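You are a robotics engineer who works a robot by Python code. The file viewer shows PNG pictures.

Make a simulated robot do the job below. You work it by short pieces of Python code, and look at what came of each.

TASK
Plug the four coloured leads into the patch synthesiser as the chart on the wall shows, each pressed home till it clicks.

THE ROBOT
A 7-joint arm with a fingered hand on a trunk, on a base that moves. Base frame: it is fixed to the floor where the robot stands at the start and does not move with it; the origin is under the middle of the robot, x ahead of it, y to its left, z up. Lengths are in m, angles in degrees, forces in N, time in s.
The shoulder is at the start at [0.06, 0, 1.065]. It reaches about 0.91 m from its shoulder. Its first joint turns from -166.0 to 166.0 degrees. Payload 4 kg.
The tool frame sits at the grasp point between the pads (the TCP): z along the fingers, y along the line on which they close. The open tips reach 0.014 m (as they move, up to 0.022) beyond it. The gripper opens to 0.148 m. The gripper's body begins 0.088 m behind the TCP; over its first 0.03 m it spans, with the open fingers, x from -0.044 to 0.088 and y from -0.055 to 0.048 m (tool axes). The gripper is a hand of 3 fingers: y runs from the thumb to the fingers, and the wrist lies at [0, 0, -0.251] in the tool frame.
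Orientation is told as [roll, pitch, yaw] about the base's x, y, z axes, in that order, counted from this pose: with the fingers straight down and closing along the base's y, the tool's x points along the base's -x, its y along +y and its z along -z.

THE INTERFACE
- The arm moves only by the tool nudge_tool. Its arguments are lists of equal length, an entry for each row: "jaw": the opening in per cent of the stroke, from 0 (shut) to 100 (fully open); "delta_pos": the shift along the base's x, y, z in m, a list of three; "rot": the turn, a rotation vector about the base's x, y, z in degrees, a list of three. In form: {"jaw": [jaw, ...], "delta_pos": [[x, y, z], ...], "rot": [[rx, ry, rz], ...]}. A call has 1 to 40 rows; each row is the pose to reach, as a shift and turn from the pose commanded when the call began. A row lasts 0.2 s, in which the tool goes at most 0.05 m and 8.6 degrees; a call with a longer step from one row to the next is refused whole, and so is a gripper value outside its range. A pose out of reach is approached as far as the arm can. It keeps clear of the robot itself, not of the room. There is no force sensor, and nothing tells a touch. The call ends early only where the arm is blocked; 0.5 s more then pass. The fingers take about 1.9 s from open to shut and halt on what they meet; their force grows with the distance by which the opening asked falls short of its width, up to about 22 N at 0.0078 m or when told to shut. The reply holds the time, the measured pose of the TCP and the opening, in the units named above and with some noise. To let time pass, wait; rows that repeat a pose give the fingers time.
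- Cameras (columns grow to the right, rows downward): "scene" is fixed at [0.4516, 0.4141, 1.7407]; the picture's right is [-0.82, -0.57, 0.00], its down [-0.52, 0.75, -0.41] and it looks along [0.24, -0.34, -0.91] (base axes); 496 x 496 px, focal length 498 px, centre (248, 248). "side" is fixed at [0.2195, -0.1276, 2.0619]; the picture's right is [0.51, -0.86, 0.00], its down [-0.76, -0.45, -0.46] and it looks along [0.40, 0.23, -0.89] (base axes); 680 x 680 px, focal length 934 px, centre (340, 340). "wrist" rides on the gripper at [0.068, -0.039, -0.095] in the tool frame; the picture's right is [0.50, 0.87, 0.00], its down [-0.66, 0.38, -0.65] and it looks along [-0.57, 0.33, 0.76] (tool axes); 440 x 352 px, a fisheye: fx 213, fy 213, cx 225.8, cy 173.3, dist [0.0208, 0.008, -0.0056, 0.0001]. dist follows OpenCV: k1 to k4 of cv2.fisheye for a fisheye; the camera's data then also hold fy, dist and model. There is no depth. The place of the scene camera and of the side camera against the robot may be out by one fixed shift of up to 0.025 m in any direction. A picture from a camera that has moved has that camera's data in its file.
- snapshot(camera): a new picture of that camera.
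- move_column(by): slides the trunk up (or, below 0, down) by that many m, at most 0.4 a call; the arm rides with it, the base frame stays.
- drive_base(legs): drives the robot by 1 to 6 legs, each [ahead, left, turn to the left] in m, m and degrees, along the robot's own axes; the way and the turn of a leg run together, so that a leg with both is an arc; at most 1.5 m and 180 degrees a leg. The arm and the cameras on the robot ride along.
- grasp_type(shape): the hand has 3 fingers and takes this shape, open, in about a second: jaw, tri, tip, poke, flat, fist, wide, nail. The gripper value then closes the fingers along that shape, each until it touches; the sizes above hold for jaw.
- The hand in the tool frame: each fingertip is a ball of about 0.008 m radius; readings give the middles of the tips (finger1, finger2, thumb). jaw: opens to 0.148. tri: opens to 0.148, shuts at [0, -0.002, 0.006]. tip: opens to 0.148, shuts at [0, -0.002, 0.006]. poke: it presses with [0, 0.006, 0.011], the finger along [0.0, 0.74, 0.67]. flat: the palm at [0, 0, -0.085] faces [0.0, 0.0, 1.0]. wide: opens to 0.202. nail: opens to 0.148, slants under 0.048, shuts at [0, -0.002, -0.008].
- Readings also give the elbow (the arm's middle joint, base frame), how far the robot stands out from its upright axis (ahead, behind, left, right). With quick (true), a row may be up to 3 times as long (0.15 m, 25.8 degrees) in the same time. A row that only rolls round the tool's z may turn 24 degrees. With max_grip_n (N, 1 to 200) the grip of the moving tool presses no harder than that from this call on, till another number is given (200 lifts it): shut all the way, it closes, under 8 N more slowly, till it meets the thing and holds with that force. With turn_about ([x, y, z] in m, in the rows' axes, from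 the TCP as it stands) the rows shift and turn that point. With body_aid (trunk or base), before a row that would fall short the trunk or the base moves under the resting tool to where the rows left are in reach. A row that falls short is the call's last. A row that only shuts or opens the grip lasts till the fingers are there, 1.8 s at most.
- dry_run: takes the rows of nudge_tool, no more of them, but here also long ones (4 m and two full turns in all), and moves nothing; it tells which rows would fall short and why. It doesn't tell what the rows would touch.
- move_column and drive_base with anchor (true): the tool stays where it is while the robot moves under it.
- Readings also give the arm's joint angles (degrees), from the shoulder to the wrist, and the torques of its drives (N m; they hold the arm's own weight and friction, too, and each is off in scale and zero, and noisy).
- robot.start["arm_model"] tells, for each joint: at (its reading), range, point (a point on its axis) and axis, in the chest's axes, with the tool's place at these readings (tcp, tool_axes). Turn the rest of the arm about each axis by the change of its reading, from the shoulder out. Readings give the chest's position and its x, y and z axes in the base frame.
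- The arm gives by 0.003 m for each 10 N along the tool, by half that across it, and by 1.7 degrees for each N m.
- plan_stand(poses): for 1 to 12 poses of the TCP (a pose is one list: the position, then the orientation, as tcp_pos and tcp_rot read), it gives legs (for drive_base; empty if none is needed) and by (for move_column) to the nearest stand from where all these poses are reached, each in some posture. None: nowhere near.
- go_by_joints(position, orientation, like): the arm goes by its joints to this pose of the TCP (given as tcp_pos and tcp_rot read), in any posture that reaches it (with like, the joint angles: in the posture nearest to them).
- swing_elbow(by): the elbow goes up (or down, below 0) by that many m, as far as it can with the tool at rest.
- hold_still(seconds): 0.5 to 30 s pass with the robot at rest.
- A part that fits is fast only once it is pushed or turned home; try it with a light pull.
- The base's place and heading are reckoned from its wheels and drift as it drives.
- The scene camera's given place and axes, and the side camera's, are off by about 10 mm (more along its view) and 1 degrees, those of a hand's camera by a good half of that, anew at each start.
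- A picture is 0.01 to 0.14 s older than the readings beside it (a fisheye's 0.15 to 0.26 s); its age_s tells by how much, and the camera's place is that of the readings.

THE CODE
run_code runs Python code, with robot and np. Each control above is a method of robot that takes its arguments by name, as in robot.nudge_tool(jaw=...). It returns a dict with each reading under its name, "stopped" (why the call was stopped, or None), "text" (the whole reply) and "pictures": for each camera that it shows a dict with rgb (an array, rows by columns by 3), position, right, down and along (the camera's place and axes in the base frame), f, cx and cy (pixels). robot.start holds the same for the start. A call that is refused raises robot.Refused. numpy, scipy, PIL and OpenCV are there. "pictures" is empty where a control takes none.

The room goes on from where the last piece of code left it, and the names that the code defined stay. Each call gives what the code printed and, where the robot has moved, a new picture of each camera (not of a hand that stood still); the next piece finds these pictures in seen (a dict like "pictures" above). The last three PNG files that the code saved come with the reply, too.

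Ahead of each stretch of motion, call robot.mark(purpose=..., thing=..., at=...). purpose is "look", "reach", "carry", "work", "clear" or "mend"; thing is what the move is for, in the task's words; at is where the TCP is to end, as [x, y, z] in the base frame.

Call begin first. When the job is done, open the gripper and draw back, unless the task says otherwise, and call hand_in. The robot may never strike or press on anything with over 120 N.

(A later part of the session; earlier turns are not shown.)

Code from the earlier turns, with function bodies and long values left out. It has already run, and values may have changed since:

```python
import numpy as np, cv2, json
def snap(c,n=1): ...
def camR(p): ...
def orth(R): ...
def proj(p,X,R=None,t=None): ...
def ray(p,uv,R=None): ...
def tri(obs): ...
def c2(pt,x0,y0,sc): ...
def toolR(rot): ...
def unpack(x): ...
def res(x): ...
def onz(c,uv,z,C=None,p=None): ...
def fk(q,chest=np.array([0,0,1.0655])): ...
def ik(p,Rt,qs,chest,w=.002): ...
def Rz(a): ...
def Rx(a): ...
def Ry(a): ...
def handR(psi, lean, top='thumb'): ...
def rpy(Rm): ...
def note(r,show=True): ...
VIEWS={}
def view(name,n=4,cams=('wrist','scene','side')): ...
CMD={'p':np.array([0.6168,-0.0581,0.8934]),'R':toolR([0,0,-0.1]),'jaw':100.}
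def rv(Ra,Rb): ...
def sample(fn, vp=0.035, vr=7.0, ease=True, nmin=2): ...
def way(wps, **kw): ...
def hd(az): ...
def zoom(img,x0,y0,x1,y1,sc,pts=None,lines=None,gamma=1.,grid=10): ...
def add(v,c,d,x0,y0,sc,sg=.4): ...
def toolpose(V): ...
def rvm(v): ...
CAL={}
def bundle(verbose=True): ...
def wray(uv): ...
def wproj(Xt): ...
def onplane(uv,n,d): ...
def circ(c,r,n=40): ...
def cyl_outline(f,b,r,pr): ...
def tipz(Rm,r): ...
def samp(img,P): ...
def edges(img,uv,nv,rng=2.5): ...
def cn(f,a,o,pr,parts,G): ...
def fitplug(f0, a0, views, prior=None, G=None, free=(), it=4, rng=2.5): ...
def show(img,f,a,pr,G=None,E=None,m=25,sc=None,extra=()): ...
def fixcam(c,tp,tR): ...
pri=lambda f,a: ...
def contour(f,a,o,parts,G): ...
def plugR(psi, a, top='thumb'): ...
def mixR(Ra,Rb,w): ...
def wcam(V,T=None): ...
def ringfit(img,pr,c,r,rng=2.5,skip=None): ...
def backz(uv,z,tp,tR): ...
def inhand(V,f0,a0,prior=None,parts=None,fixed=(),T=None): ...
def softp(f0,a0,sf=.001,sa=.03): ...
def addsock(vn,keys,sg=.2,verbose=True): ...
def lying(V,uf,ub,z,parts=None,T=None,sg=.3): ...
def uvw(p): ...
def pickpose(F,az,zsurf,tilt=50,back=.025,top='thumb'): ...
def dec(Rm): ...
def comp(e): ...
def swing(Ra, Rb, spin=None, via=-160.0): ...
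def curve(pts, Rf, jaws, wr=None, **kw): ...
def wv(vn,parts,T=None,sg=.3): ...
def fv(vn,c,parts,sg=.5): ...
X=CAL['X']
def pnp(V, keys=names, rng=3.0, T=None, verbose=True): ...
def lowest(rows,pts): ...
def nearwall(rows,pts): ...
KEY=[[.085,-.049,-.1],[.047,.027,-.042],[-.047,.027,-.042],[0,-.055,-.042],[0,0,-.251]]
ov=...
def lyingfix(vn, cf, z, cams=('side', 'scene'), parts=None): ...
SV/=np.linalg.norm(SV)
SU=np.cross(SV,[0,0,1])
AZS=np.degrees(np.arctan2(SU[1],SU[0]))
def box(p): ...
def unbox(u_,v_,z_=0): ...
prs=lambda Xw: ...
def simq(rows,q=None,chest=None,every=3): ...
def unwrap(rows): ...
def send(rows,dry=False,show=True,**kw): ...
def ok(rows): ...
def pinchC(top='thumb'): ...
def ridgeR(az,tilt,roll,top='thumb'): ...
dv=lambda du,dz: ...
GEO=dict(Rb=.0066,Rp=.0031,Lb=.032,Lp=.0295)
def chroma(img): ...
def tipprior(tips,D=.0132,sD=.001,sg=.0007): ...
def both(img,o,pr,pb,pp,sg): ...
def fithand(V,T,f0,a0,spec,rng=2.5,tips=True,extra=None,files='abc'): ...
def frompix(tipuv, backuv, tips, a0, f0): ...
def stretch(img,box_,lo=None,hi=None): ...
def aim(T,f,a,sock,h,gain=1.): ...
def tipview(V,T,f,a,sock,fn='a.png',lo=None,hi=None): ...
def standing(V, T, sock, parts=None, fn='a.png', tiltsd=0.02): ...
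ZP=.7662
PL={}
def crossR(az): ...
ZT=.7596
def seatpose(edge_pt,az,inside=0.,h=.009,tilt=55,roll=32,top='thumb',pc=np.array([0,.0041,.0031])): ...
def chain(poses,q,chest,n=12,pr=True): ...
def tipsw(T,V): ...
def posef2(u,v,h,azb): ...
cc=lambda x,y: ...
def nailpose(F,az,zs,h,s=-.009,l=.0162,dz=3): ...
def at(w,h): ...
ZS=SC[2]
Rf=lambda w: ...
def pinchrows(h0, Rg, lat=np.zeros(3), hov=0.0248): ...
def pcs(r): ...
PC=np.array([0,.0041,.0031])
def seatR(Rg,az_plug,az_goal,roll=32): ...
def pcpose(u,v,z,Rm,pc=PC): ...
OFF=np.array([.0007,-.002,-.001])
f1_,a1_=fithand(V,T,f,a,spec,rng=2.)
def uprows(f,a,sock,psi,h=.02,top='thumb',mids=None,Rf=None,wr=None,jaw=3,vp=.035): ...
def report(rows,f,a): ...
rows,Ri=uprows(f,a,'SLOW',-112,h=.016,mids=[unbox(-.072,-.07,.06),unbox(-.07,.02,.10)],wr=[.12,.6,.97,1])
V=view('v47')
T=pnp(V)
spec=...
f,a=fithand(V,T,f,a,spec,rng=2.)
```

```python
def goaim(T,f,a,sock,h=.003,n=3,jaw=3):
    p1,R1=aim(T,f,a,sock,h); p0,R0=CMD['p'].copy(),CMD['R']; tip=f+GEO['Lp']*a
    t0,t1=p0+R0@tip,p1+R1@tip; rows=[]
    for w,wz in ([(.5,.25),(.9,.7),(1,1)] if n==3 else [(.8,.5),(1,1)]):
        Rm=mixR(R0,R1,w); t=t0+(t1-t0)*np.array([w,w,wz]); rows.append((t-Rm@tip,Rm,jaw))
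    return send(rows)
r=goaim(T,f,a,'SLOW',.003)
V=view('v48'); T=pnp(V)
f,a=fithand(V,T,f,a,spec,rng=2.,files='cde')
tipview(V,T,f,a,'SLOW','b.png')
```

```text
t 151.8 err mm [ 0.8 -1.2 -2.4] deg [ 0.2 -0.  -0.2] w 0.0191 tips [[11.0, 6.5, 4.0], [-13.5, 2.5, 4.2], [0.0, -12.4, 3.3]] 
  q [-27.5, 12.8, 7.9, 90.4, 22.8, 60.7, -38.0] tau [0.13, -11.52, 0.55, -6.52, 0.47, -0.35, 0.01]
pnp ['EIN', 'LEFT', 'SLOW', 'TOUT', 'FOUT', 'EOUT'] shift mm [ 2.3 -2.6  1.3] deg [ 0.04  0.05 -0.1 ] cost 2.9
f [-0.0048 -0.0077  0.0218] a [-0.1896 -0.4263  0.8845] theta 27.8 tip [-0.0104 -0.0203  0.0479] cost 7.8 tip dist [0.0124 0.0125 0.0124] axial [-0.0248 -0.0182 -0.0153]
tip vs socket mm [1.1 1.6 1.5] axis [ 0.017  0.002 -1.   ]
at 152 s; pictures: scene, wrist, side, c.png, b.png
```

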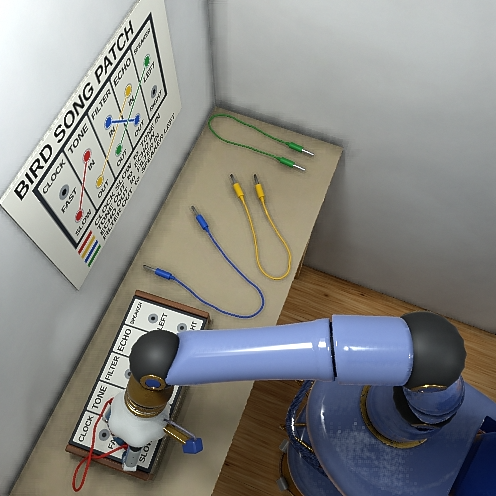

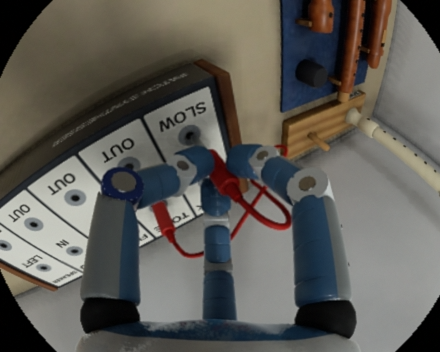

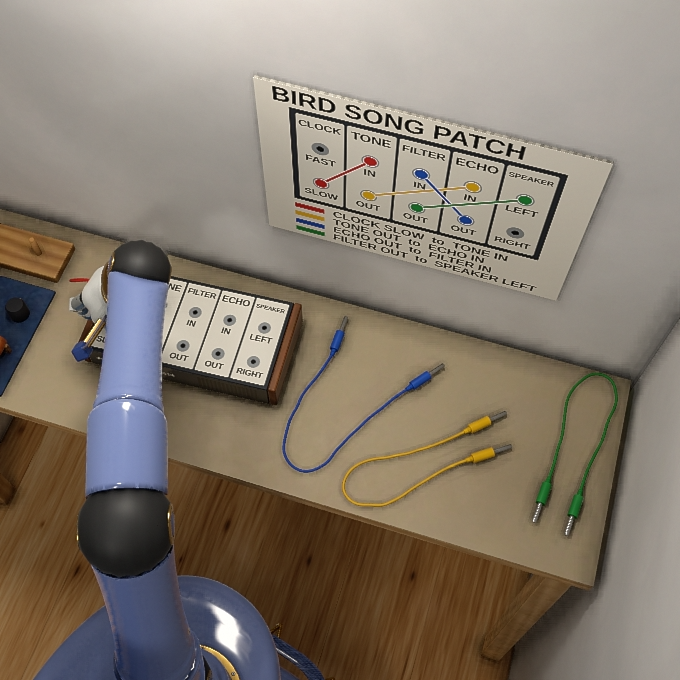

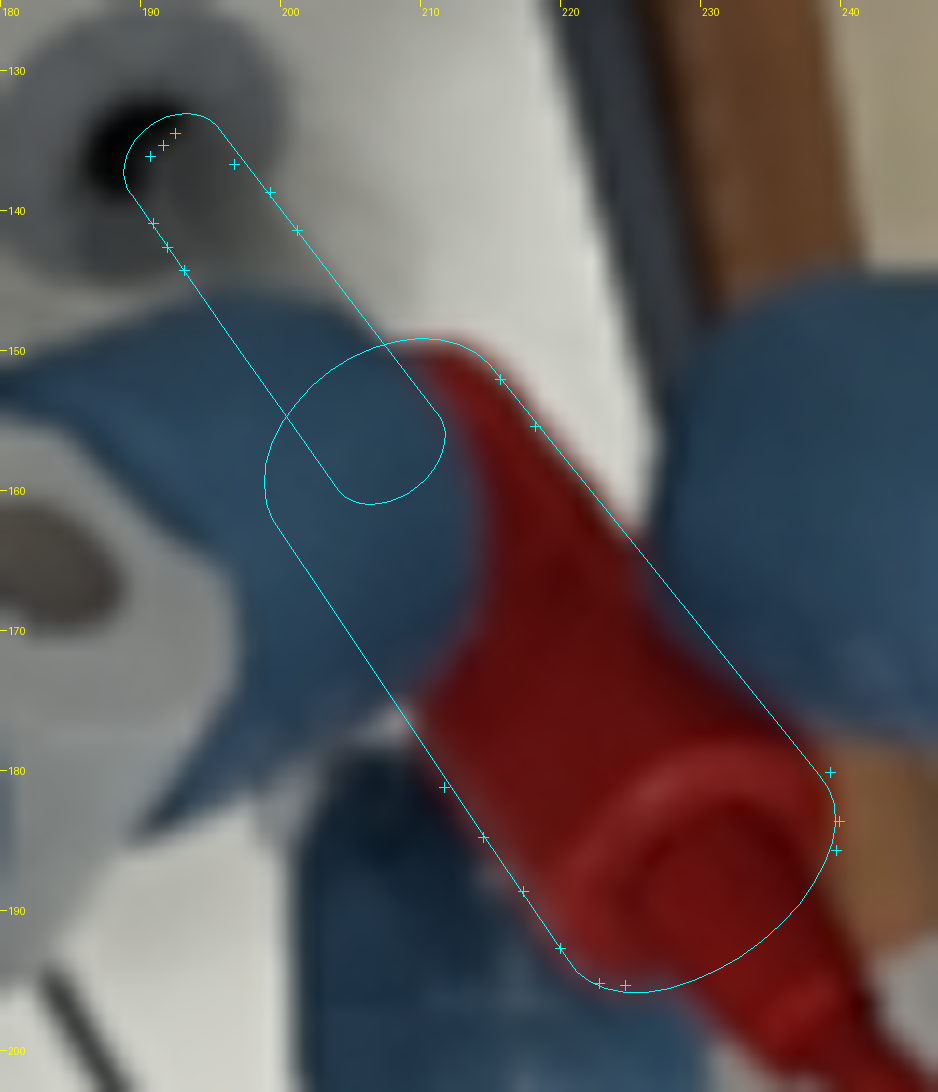

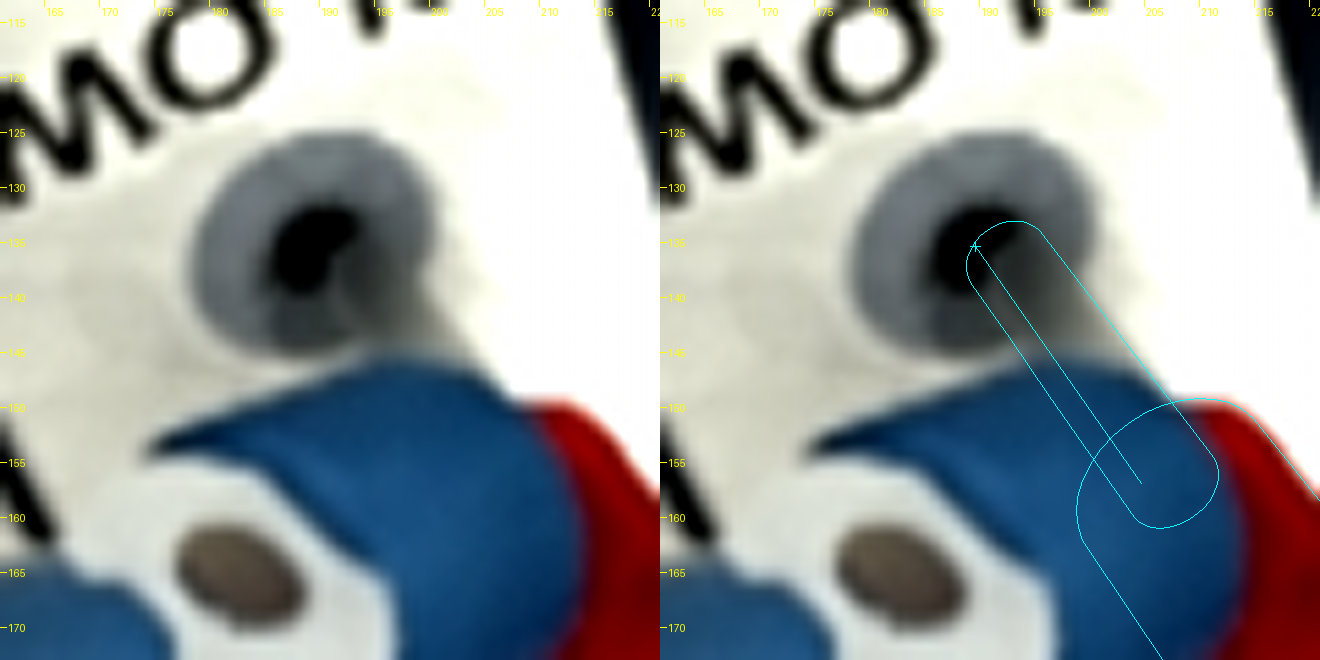

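```python
robot.mark(purpose='work',thing='red lead',at=[float(x) for x in X['SLOW']+[0,0,.02]])
p0=CMD['p'].copy(); R_=CMD['R']; lat=-.0011*SU-.0018*SV
rows=[(p0+lat+[0,0,dz],R_,3) for dz in (.0003,-.002,-.006,-.011)]
r=send(rows)
V=view('v49'); T=pnp(V)
spec2={'wrist':(spec['wrist'][0],None)}
f,a=fithand(V,T,f,a,spec2,rng=2.,files='cde',extra=lambda f_,a_,f0=f,a0=a:np.r_[(a_-a0)/.03,(f_-f0)/.002])
tipview(V,T,f,a,'SLOW','b.png')
```

```text
t 153.0 err mm [ 1.2 -0.9 -1.1] deg [ 0.1 -0.1 -0.2] w 0.0196 tips [[11.0, 6.5, 4.0], [-13.3, 4.1, 4.4], [0.0, -12.4, 3.3]] 
  q [-27.2, 12.8, 8.0, 92.2, 23.3, 59.0, -39.0] tau [0.06, -11.36, 0.51, -6.35, 0.37, -0.2, 0.06]
pnp ['TIN', 'EIN', 'LEFT', 'SLOW', 'FOUT', 'EOUT'] shift mm [ 0.7 -3.   0.9] deg [ 0.04  0.04 -0.09] cost 1.4
f [-0.0049 -0.0076  0.0216] a [-0.1875 -0.4213  0.8873] theta 27.5 tip [-0.0104 -0.0201  0.0478] cost 5.5 tip dist [0.0126 0.0126 0.0123] axial [-0.0246 -0.0186 -0.0152]
tip vs socket mm [ 0.7  0.2 -8.5] axis [ 0.019  0.008 -1.   ]
at 153 s; pictures: scene, wrist, side, c.png, b.png
```

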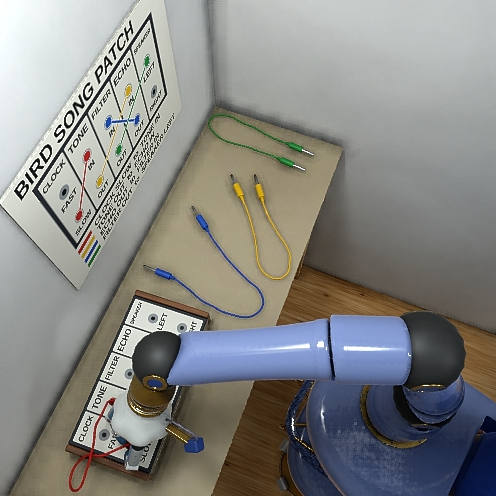

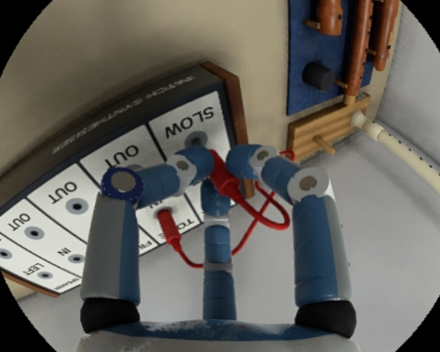

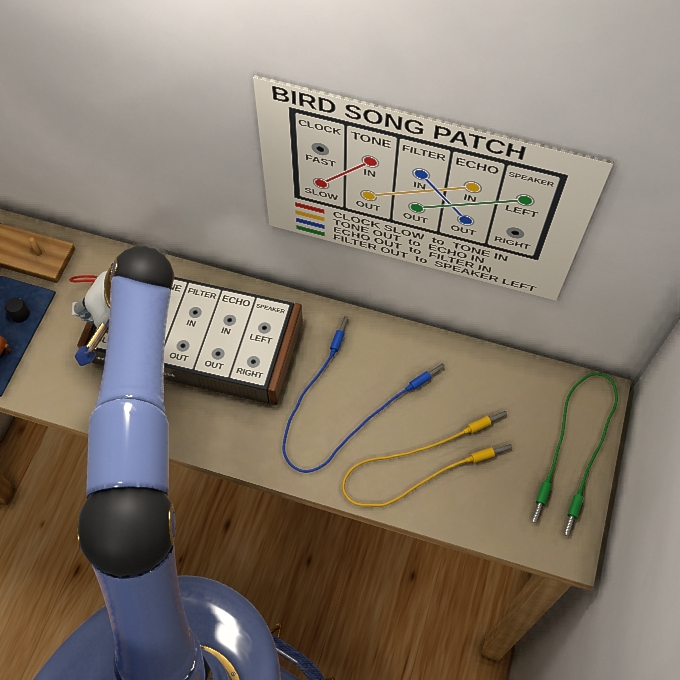

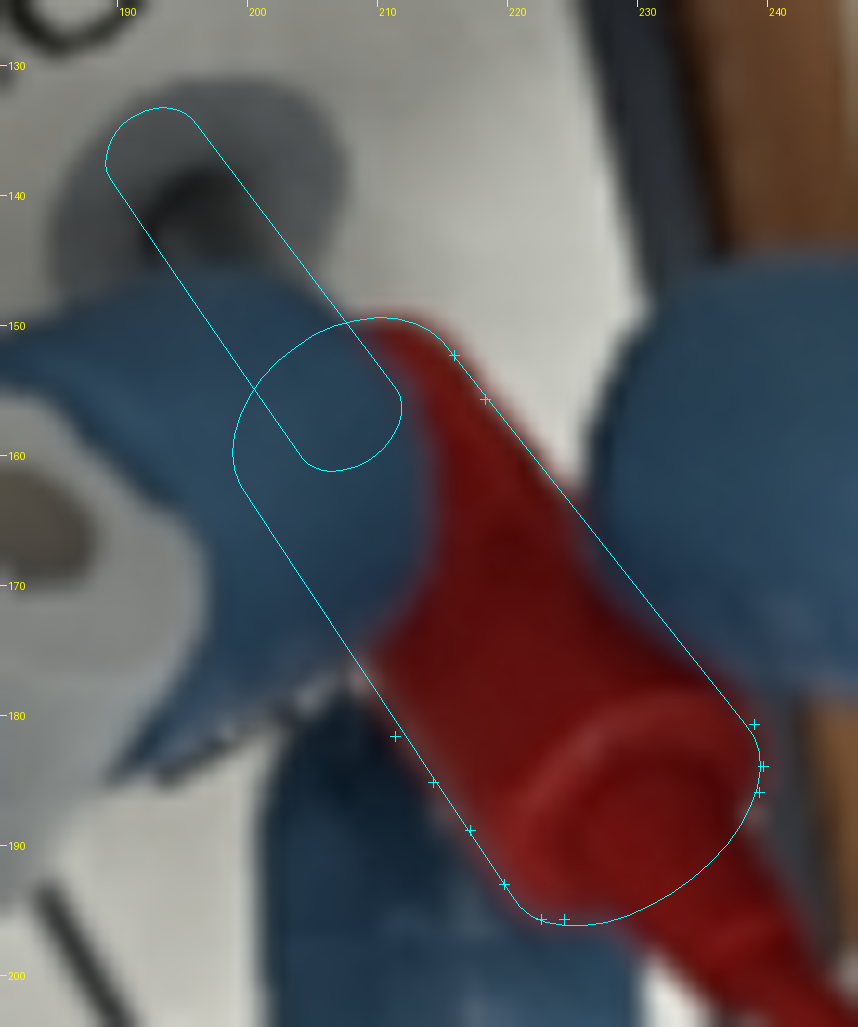

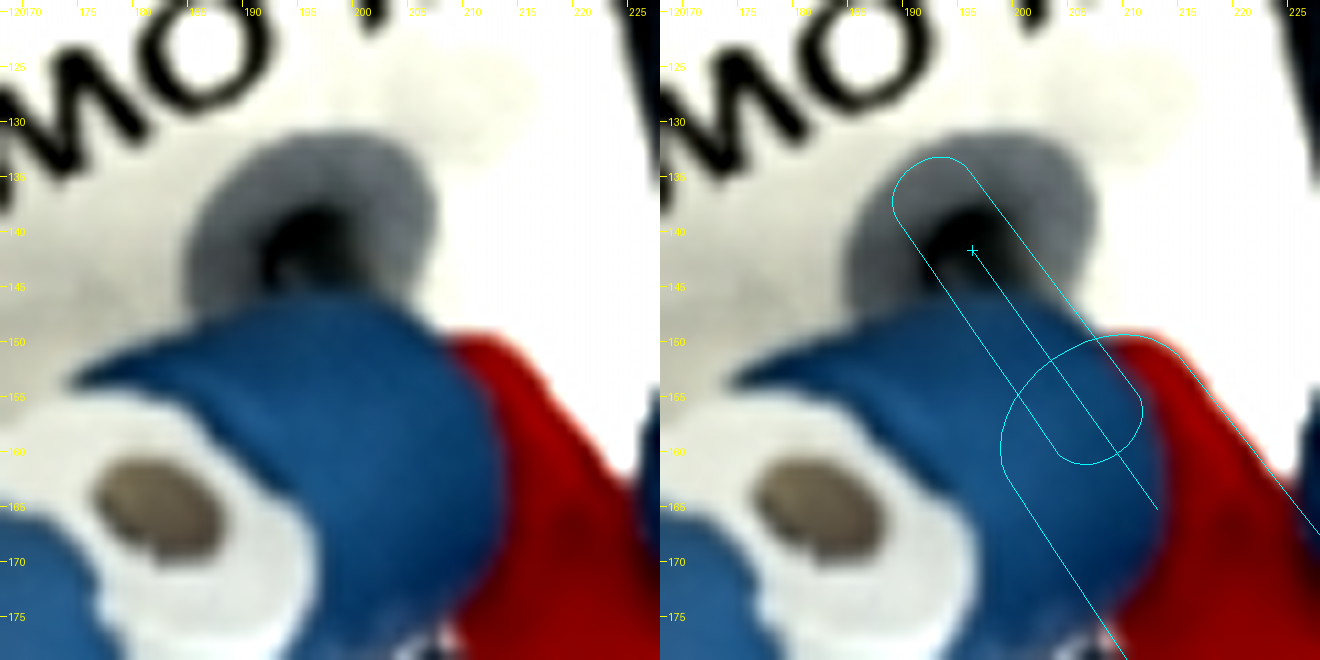

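```python
def push(total,jaw=3,lat=np.zeros(3)):
    p0=CMD['p'].copy(); R_=CMD['R']
    rows=[(p0+lat*min(1,3*w)-[0,0,total*w],R_,jaw) for w in (.04,.2,.38,.56,.72,.86,.95,1)]
    return send(rows,max_grip_n=200)
r=push(.0305,lat=-.0005*SU)
V=view('v50'); T=pnp(V)
standing(V,T,'SLOW',parts=[('side','Rb',-1,-.031,-.020,4),('side','Rb',1,-.005,-.001,2),('front',[35,50]),('back',[-110,-125,110,125])],fn='a.png')
print(tipsw(T,V)[:,2]-ZS)
```

```text
t 154.8 err mm [-0.  -0.7  6.7] deg [ 0.3 -0.4 -0.2] w 0.02 tips [[9.9, 5.5, 2.0], [-12.3, 4.7, 3.3], [0.5, -10.7, 2.2]] 
  q [-26.8, 13.4, 8.4, 95.8, 24.2, 54.9, -41.0] tau [-0.52, -4.41, 1.13, 0.31, -0.53, 0.97, 0.03]
pnp ['LEFT', 'FOUT', 'EOUT'] shift mm [ 0.1 -2.4 -0.1] deg [ 0.02  0.03 -0.06] cost 0.3
SLOW barrel front over panel mm -0.5 side [-0.1  0.4] axis [ 0.01   0.019 -1.   ] cost 5.4
[0.0232 0.0178 0.0142]
at 155 s; pictures: scene, wrist, side, a.png
```

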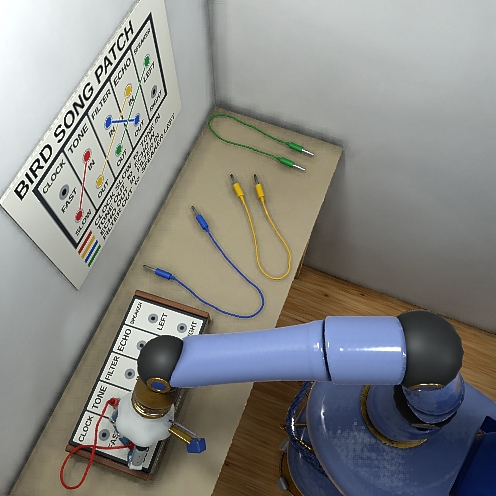

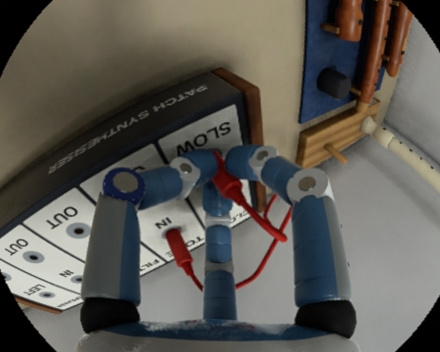

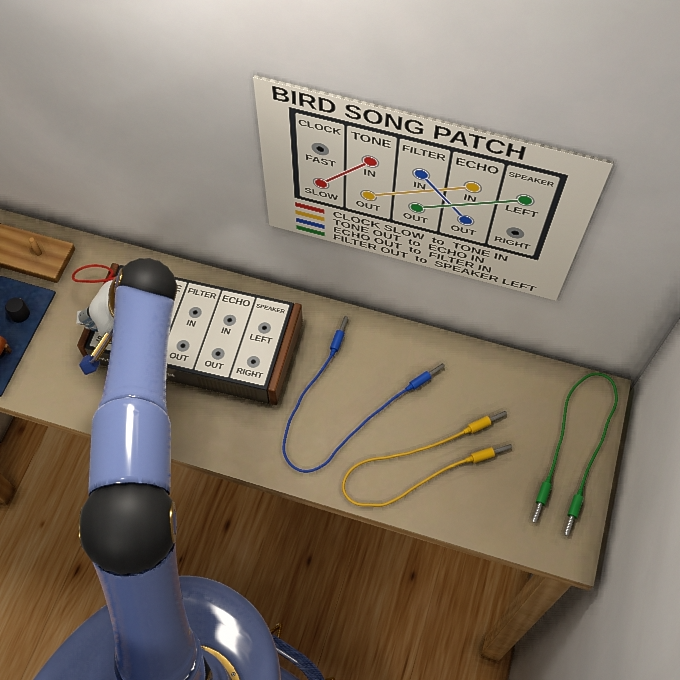

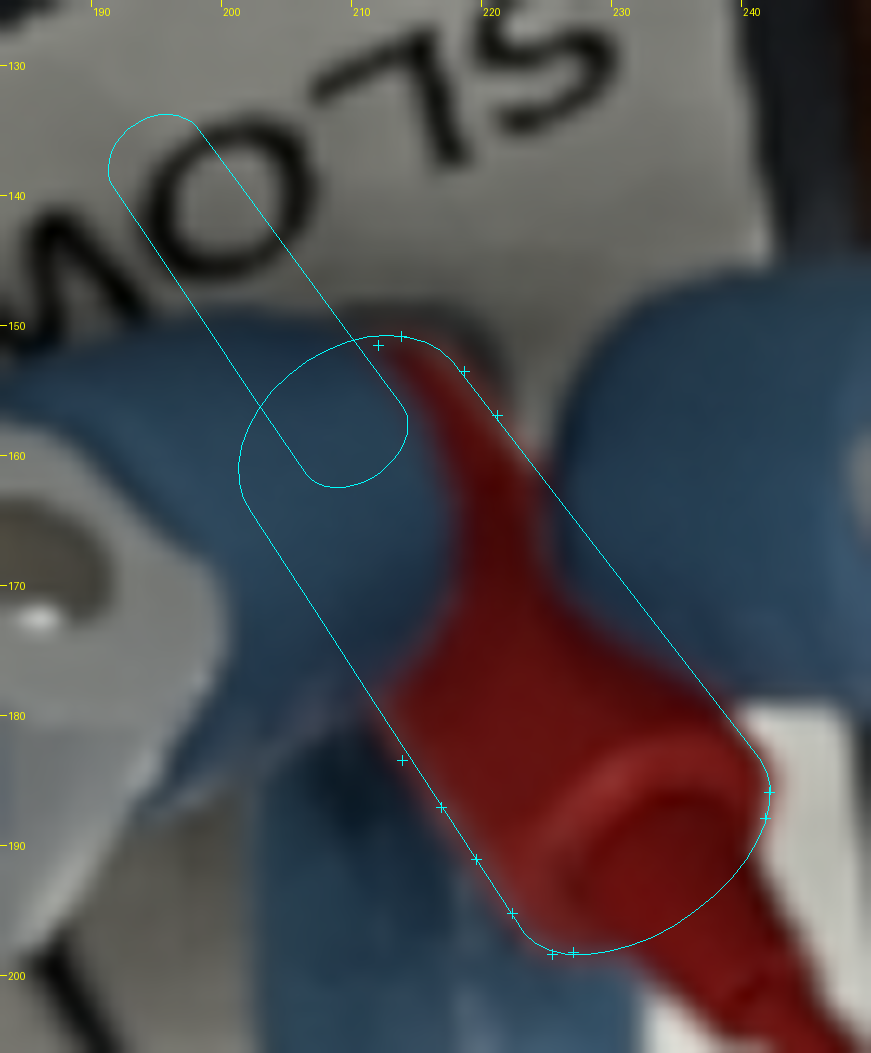

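```python
p0=CMD['p'].copy(); R_=CMD['R']
r=send([(p0+[0,0,h],R_,3) for h in(.004,.009,.012)])
V=view('v51'); T=pnp(V)
standing(V,T,'SLOW',parts=[('side','Rb',-1,-.031,-.020,4),('side','Rb',1,-.005,-.001,2),('front',[35,50]),('back',[-110,-125,110,125])],fn=None)
# the cheek, from earlier pictures
def cheeklines(pr,vo=-.152,vi=-.141,h=.003,uf=-.070,ub=.070):
    L=[np.array([unbox(u,v,h) for u in np.linspace(uf,ub,15)]) for v in(vo,vi)]+[np.array([unbox(uf,v,h) for v in(vo,vi)])]+[np.array([unbox(uf,v,z) for z in np.linspace(h,ZT-ZS,6)]) for v in(vo,vi)]
    return [pr(l) for l in L]
for vn,bx,fn in [('v41',(120,70,220,270),'a.png'),('v42',(180,60,300,170),'b.png'),('v32',(250,170,410,300),'c.png')]:
    Vv=VIEWS[vn]; Tv=pnp(Vv); CAL['T'][vn]=Tv
    zoom(Vv['wrist']['f32'],*bx,7,gamma=.7,lines=cheeklines(wcam(Vv,Tv))).save(fn)
```

```text
t 155.7 err mm [ 0.2 -0.4 -3.4] deg [-0.2  0.   0. ] w 0.0192 tips [[10.1, 5.2, 2.6], [-14.1, 2.6, 3.2], [0.2, -12.0, 2.8]] 
  q [-27.0, 13.5, 8.4, 94.9, 23.6, 56.1, -40.3] tau [-1.52, -13.72, 1.97, -8.24, 1.23, -0.14, 0.12]
too few sockets ['EOUT']
SLOW barrel front over panel mm 0.4 side [-0.5  0.2] axis [-0.003 -0.134 -0.991] cost 21.2
pnp ['FIN', 'EIN', 'LEFT', 'SLOW', 'TOUT', 'EOUT'] shift mm [ 1.4 -2.7 -0.3] deg [-0.12 -0.08 -0.09] cost 1.3
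pnp ['FIN', 'LEFT', 'EOUT'] shift mm [-0.3 -2.5 -0.3] deg [ 0.04  0.01 -0.16] cost 0.5
pnp ['TOUT', 'FOUT', 'RIGHT'] shift mm [ 1.6 -0.7 -0.1] deg [-0.01 -0.01  0.04] cost 0.3
at 156 s; pictures: scene, wrist, side, a.png, b.png, c.png
```

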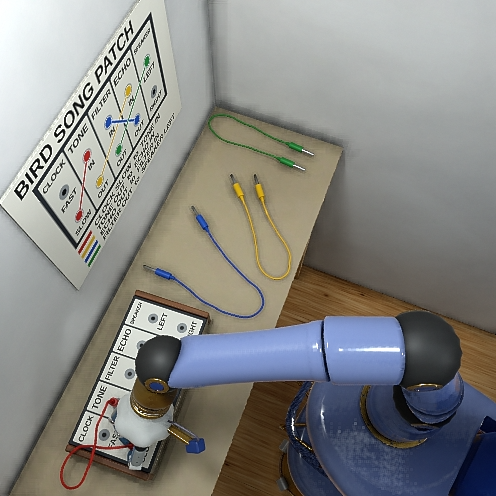

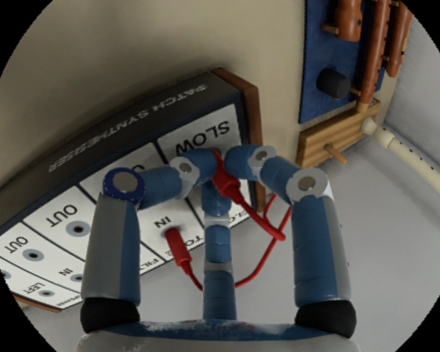

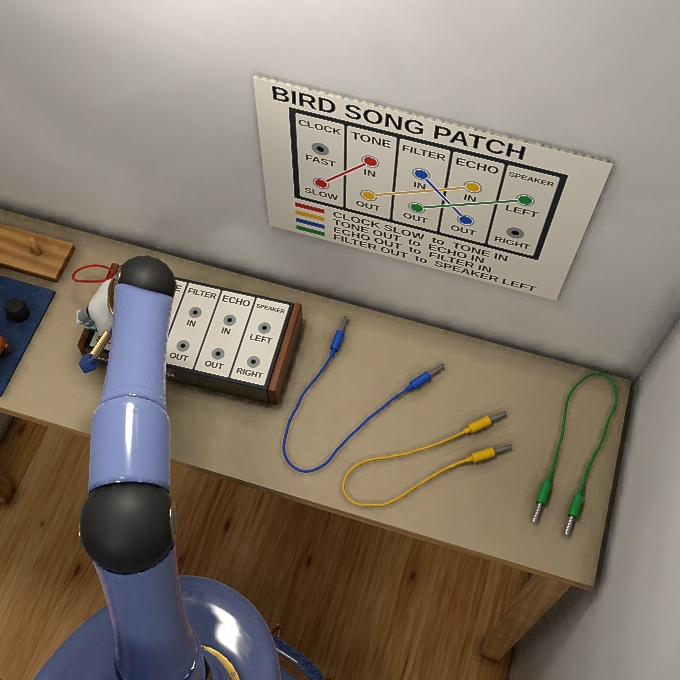

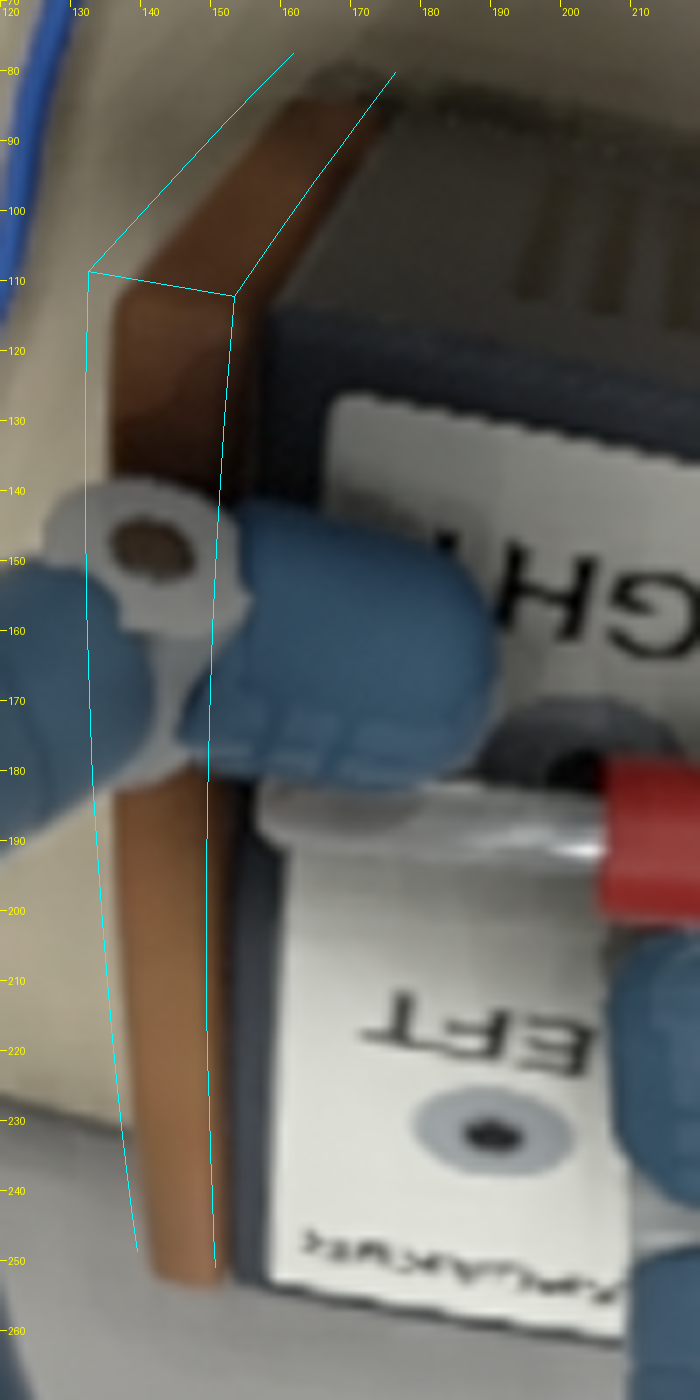

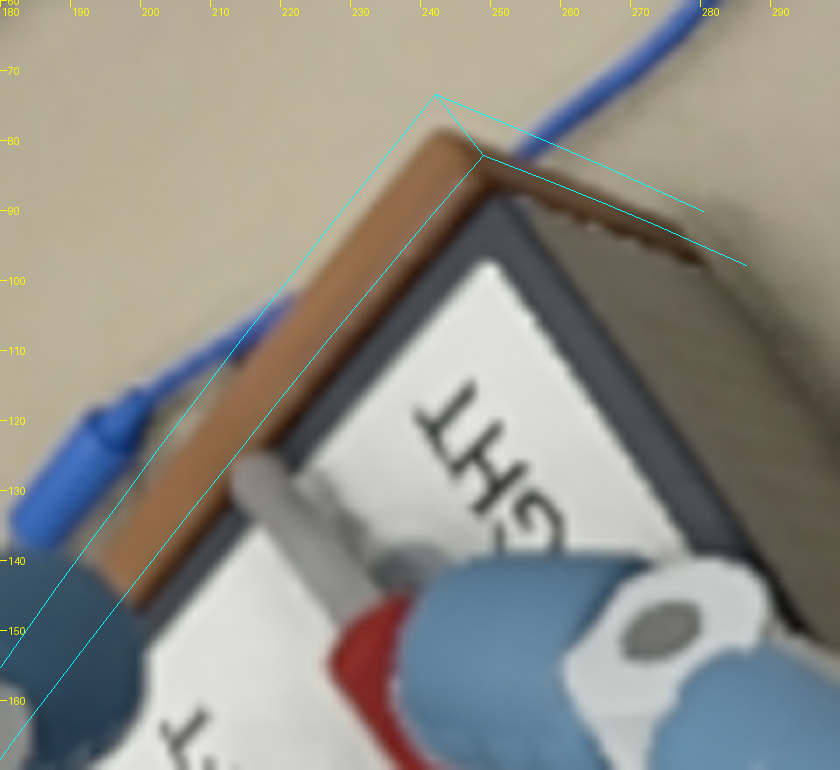

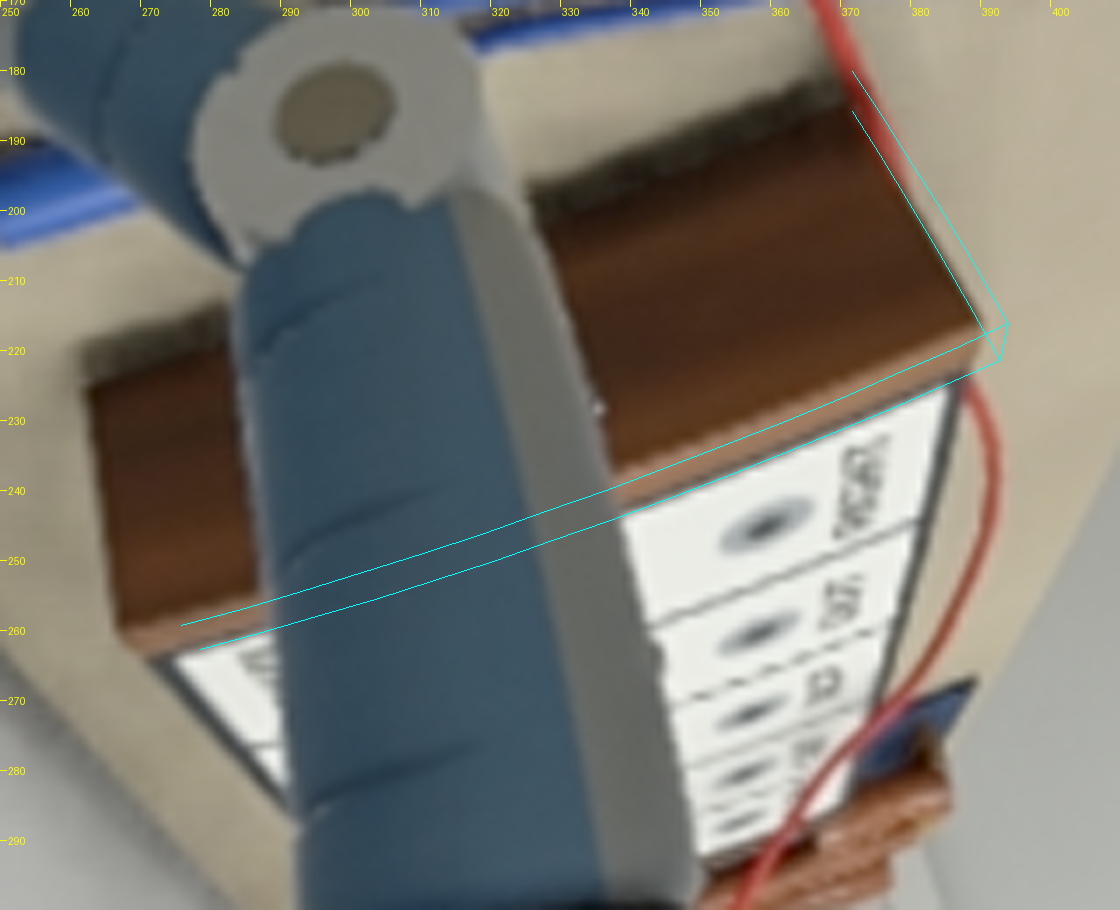

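```python
VO,HC=-.150,.002
for vn,bx,fn in [('v41',(120,70,220,270),'a.png'),('v42',(180,60,300,170),'b.png'),('v32',(250,170,410,300),'c.png')]:
    zoom(VIEWS[vn]['wrist']['f32'],*bx,6,gamma=.7,lines=cheeklines(wcam(VIEWS[vn],CAL['T'][vn]),VO,-.140,HC,-.068,.078)).save(fn)
for k in ['y1f','y1b','y2f','y2b','g1f','g1b','g2f','g2b']: print(k,X[k],box(X[k]))
RZ120=Rz(-120)   # tool-frame turn that takes the thumb-on-top layout to the f1-on-top one
Rt_=handR(10,-55,'thumb'); Rf_=handR(10,-55,'f1'); M=Rt_.T@Rf_; print(M.round(3))
PCf=M.T@PC; HAf=M.T@np.array([0,-.42,.907]); print(PCf,HAf)
Fb2,azb2,ims=lyingfix('v51',('side',np.array([428.5,376.]),np.array([412.,386.])),ZP); print(box(Fb2),azb2-AZS)
Fb1,azb1,ims=lyingfix('v51',('side',np.array([340.,332.]),np.array([334.5,350.])),ZP); print(box(Fb1),azb1-AZS)
PL['b1']=(Fb1,azb1); PL['b2']=(Fb2,azb2)
```

```text
y1f [ 0.804  -0.0525  0.7662] [-0.0139 -0.4627 -0.0479]
y1b [ 0.7763 -0.0342  0.7663] [-0.0352 -0.4372 -0.0478]
y2f [ 0.7621 -0.08    0.7661] [-0.0619 -0.477  -0.048 ]
y2b [ 0.7372 -0.058   0.7664] [-0.0795 -0.4489 -0.0477]
g1f [ 0.7257 -0.1699  0.7663] [-0.1227 -0.5528 -0.0478]
g1b [ 0.7585 -0.1656  0.7661] [-0.0899 -0.558  -0.048 ]
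g2f [ 0.7315 -0.2165  0.7662] [-0.1304 -0.599  -0.0479]
g2b [ 0.7644 -0.2122  0.7661] [-0.0977 -0.6044 -0.048 ]
[[-0.5    0.866 -0.   ]
 [-0.866 -0.5   -0.   ]
 [ 0.     0.     1.   ]]
[-0.0036 -0.0021  0.0031] [0.3637 0.21   0.907 ]
front [0.8221 0.0603 0.7662] [-0.0835  0.2893  0.7662] az -23.4 cost 7.7
[ 0.0359 -0.3599 -0.0479] -40.13802916486019
front [0.8164 0.2114 0.7662] [-0.0544  0.4376  0.7662] az 12.4 cost 11.0
[ 0.0739 -0.2136 -0.0479] -4.292663806369001
at 156 s; pictures: a.png, b.png, c.png
```

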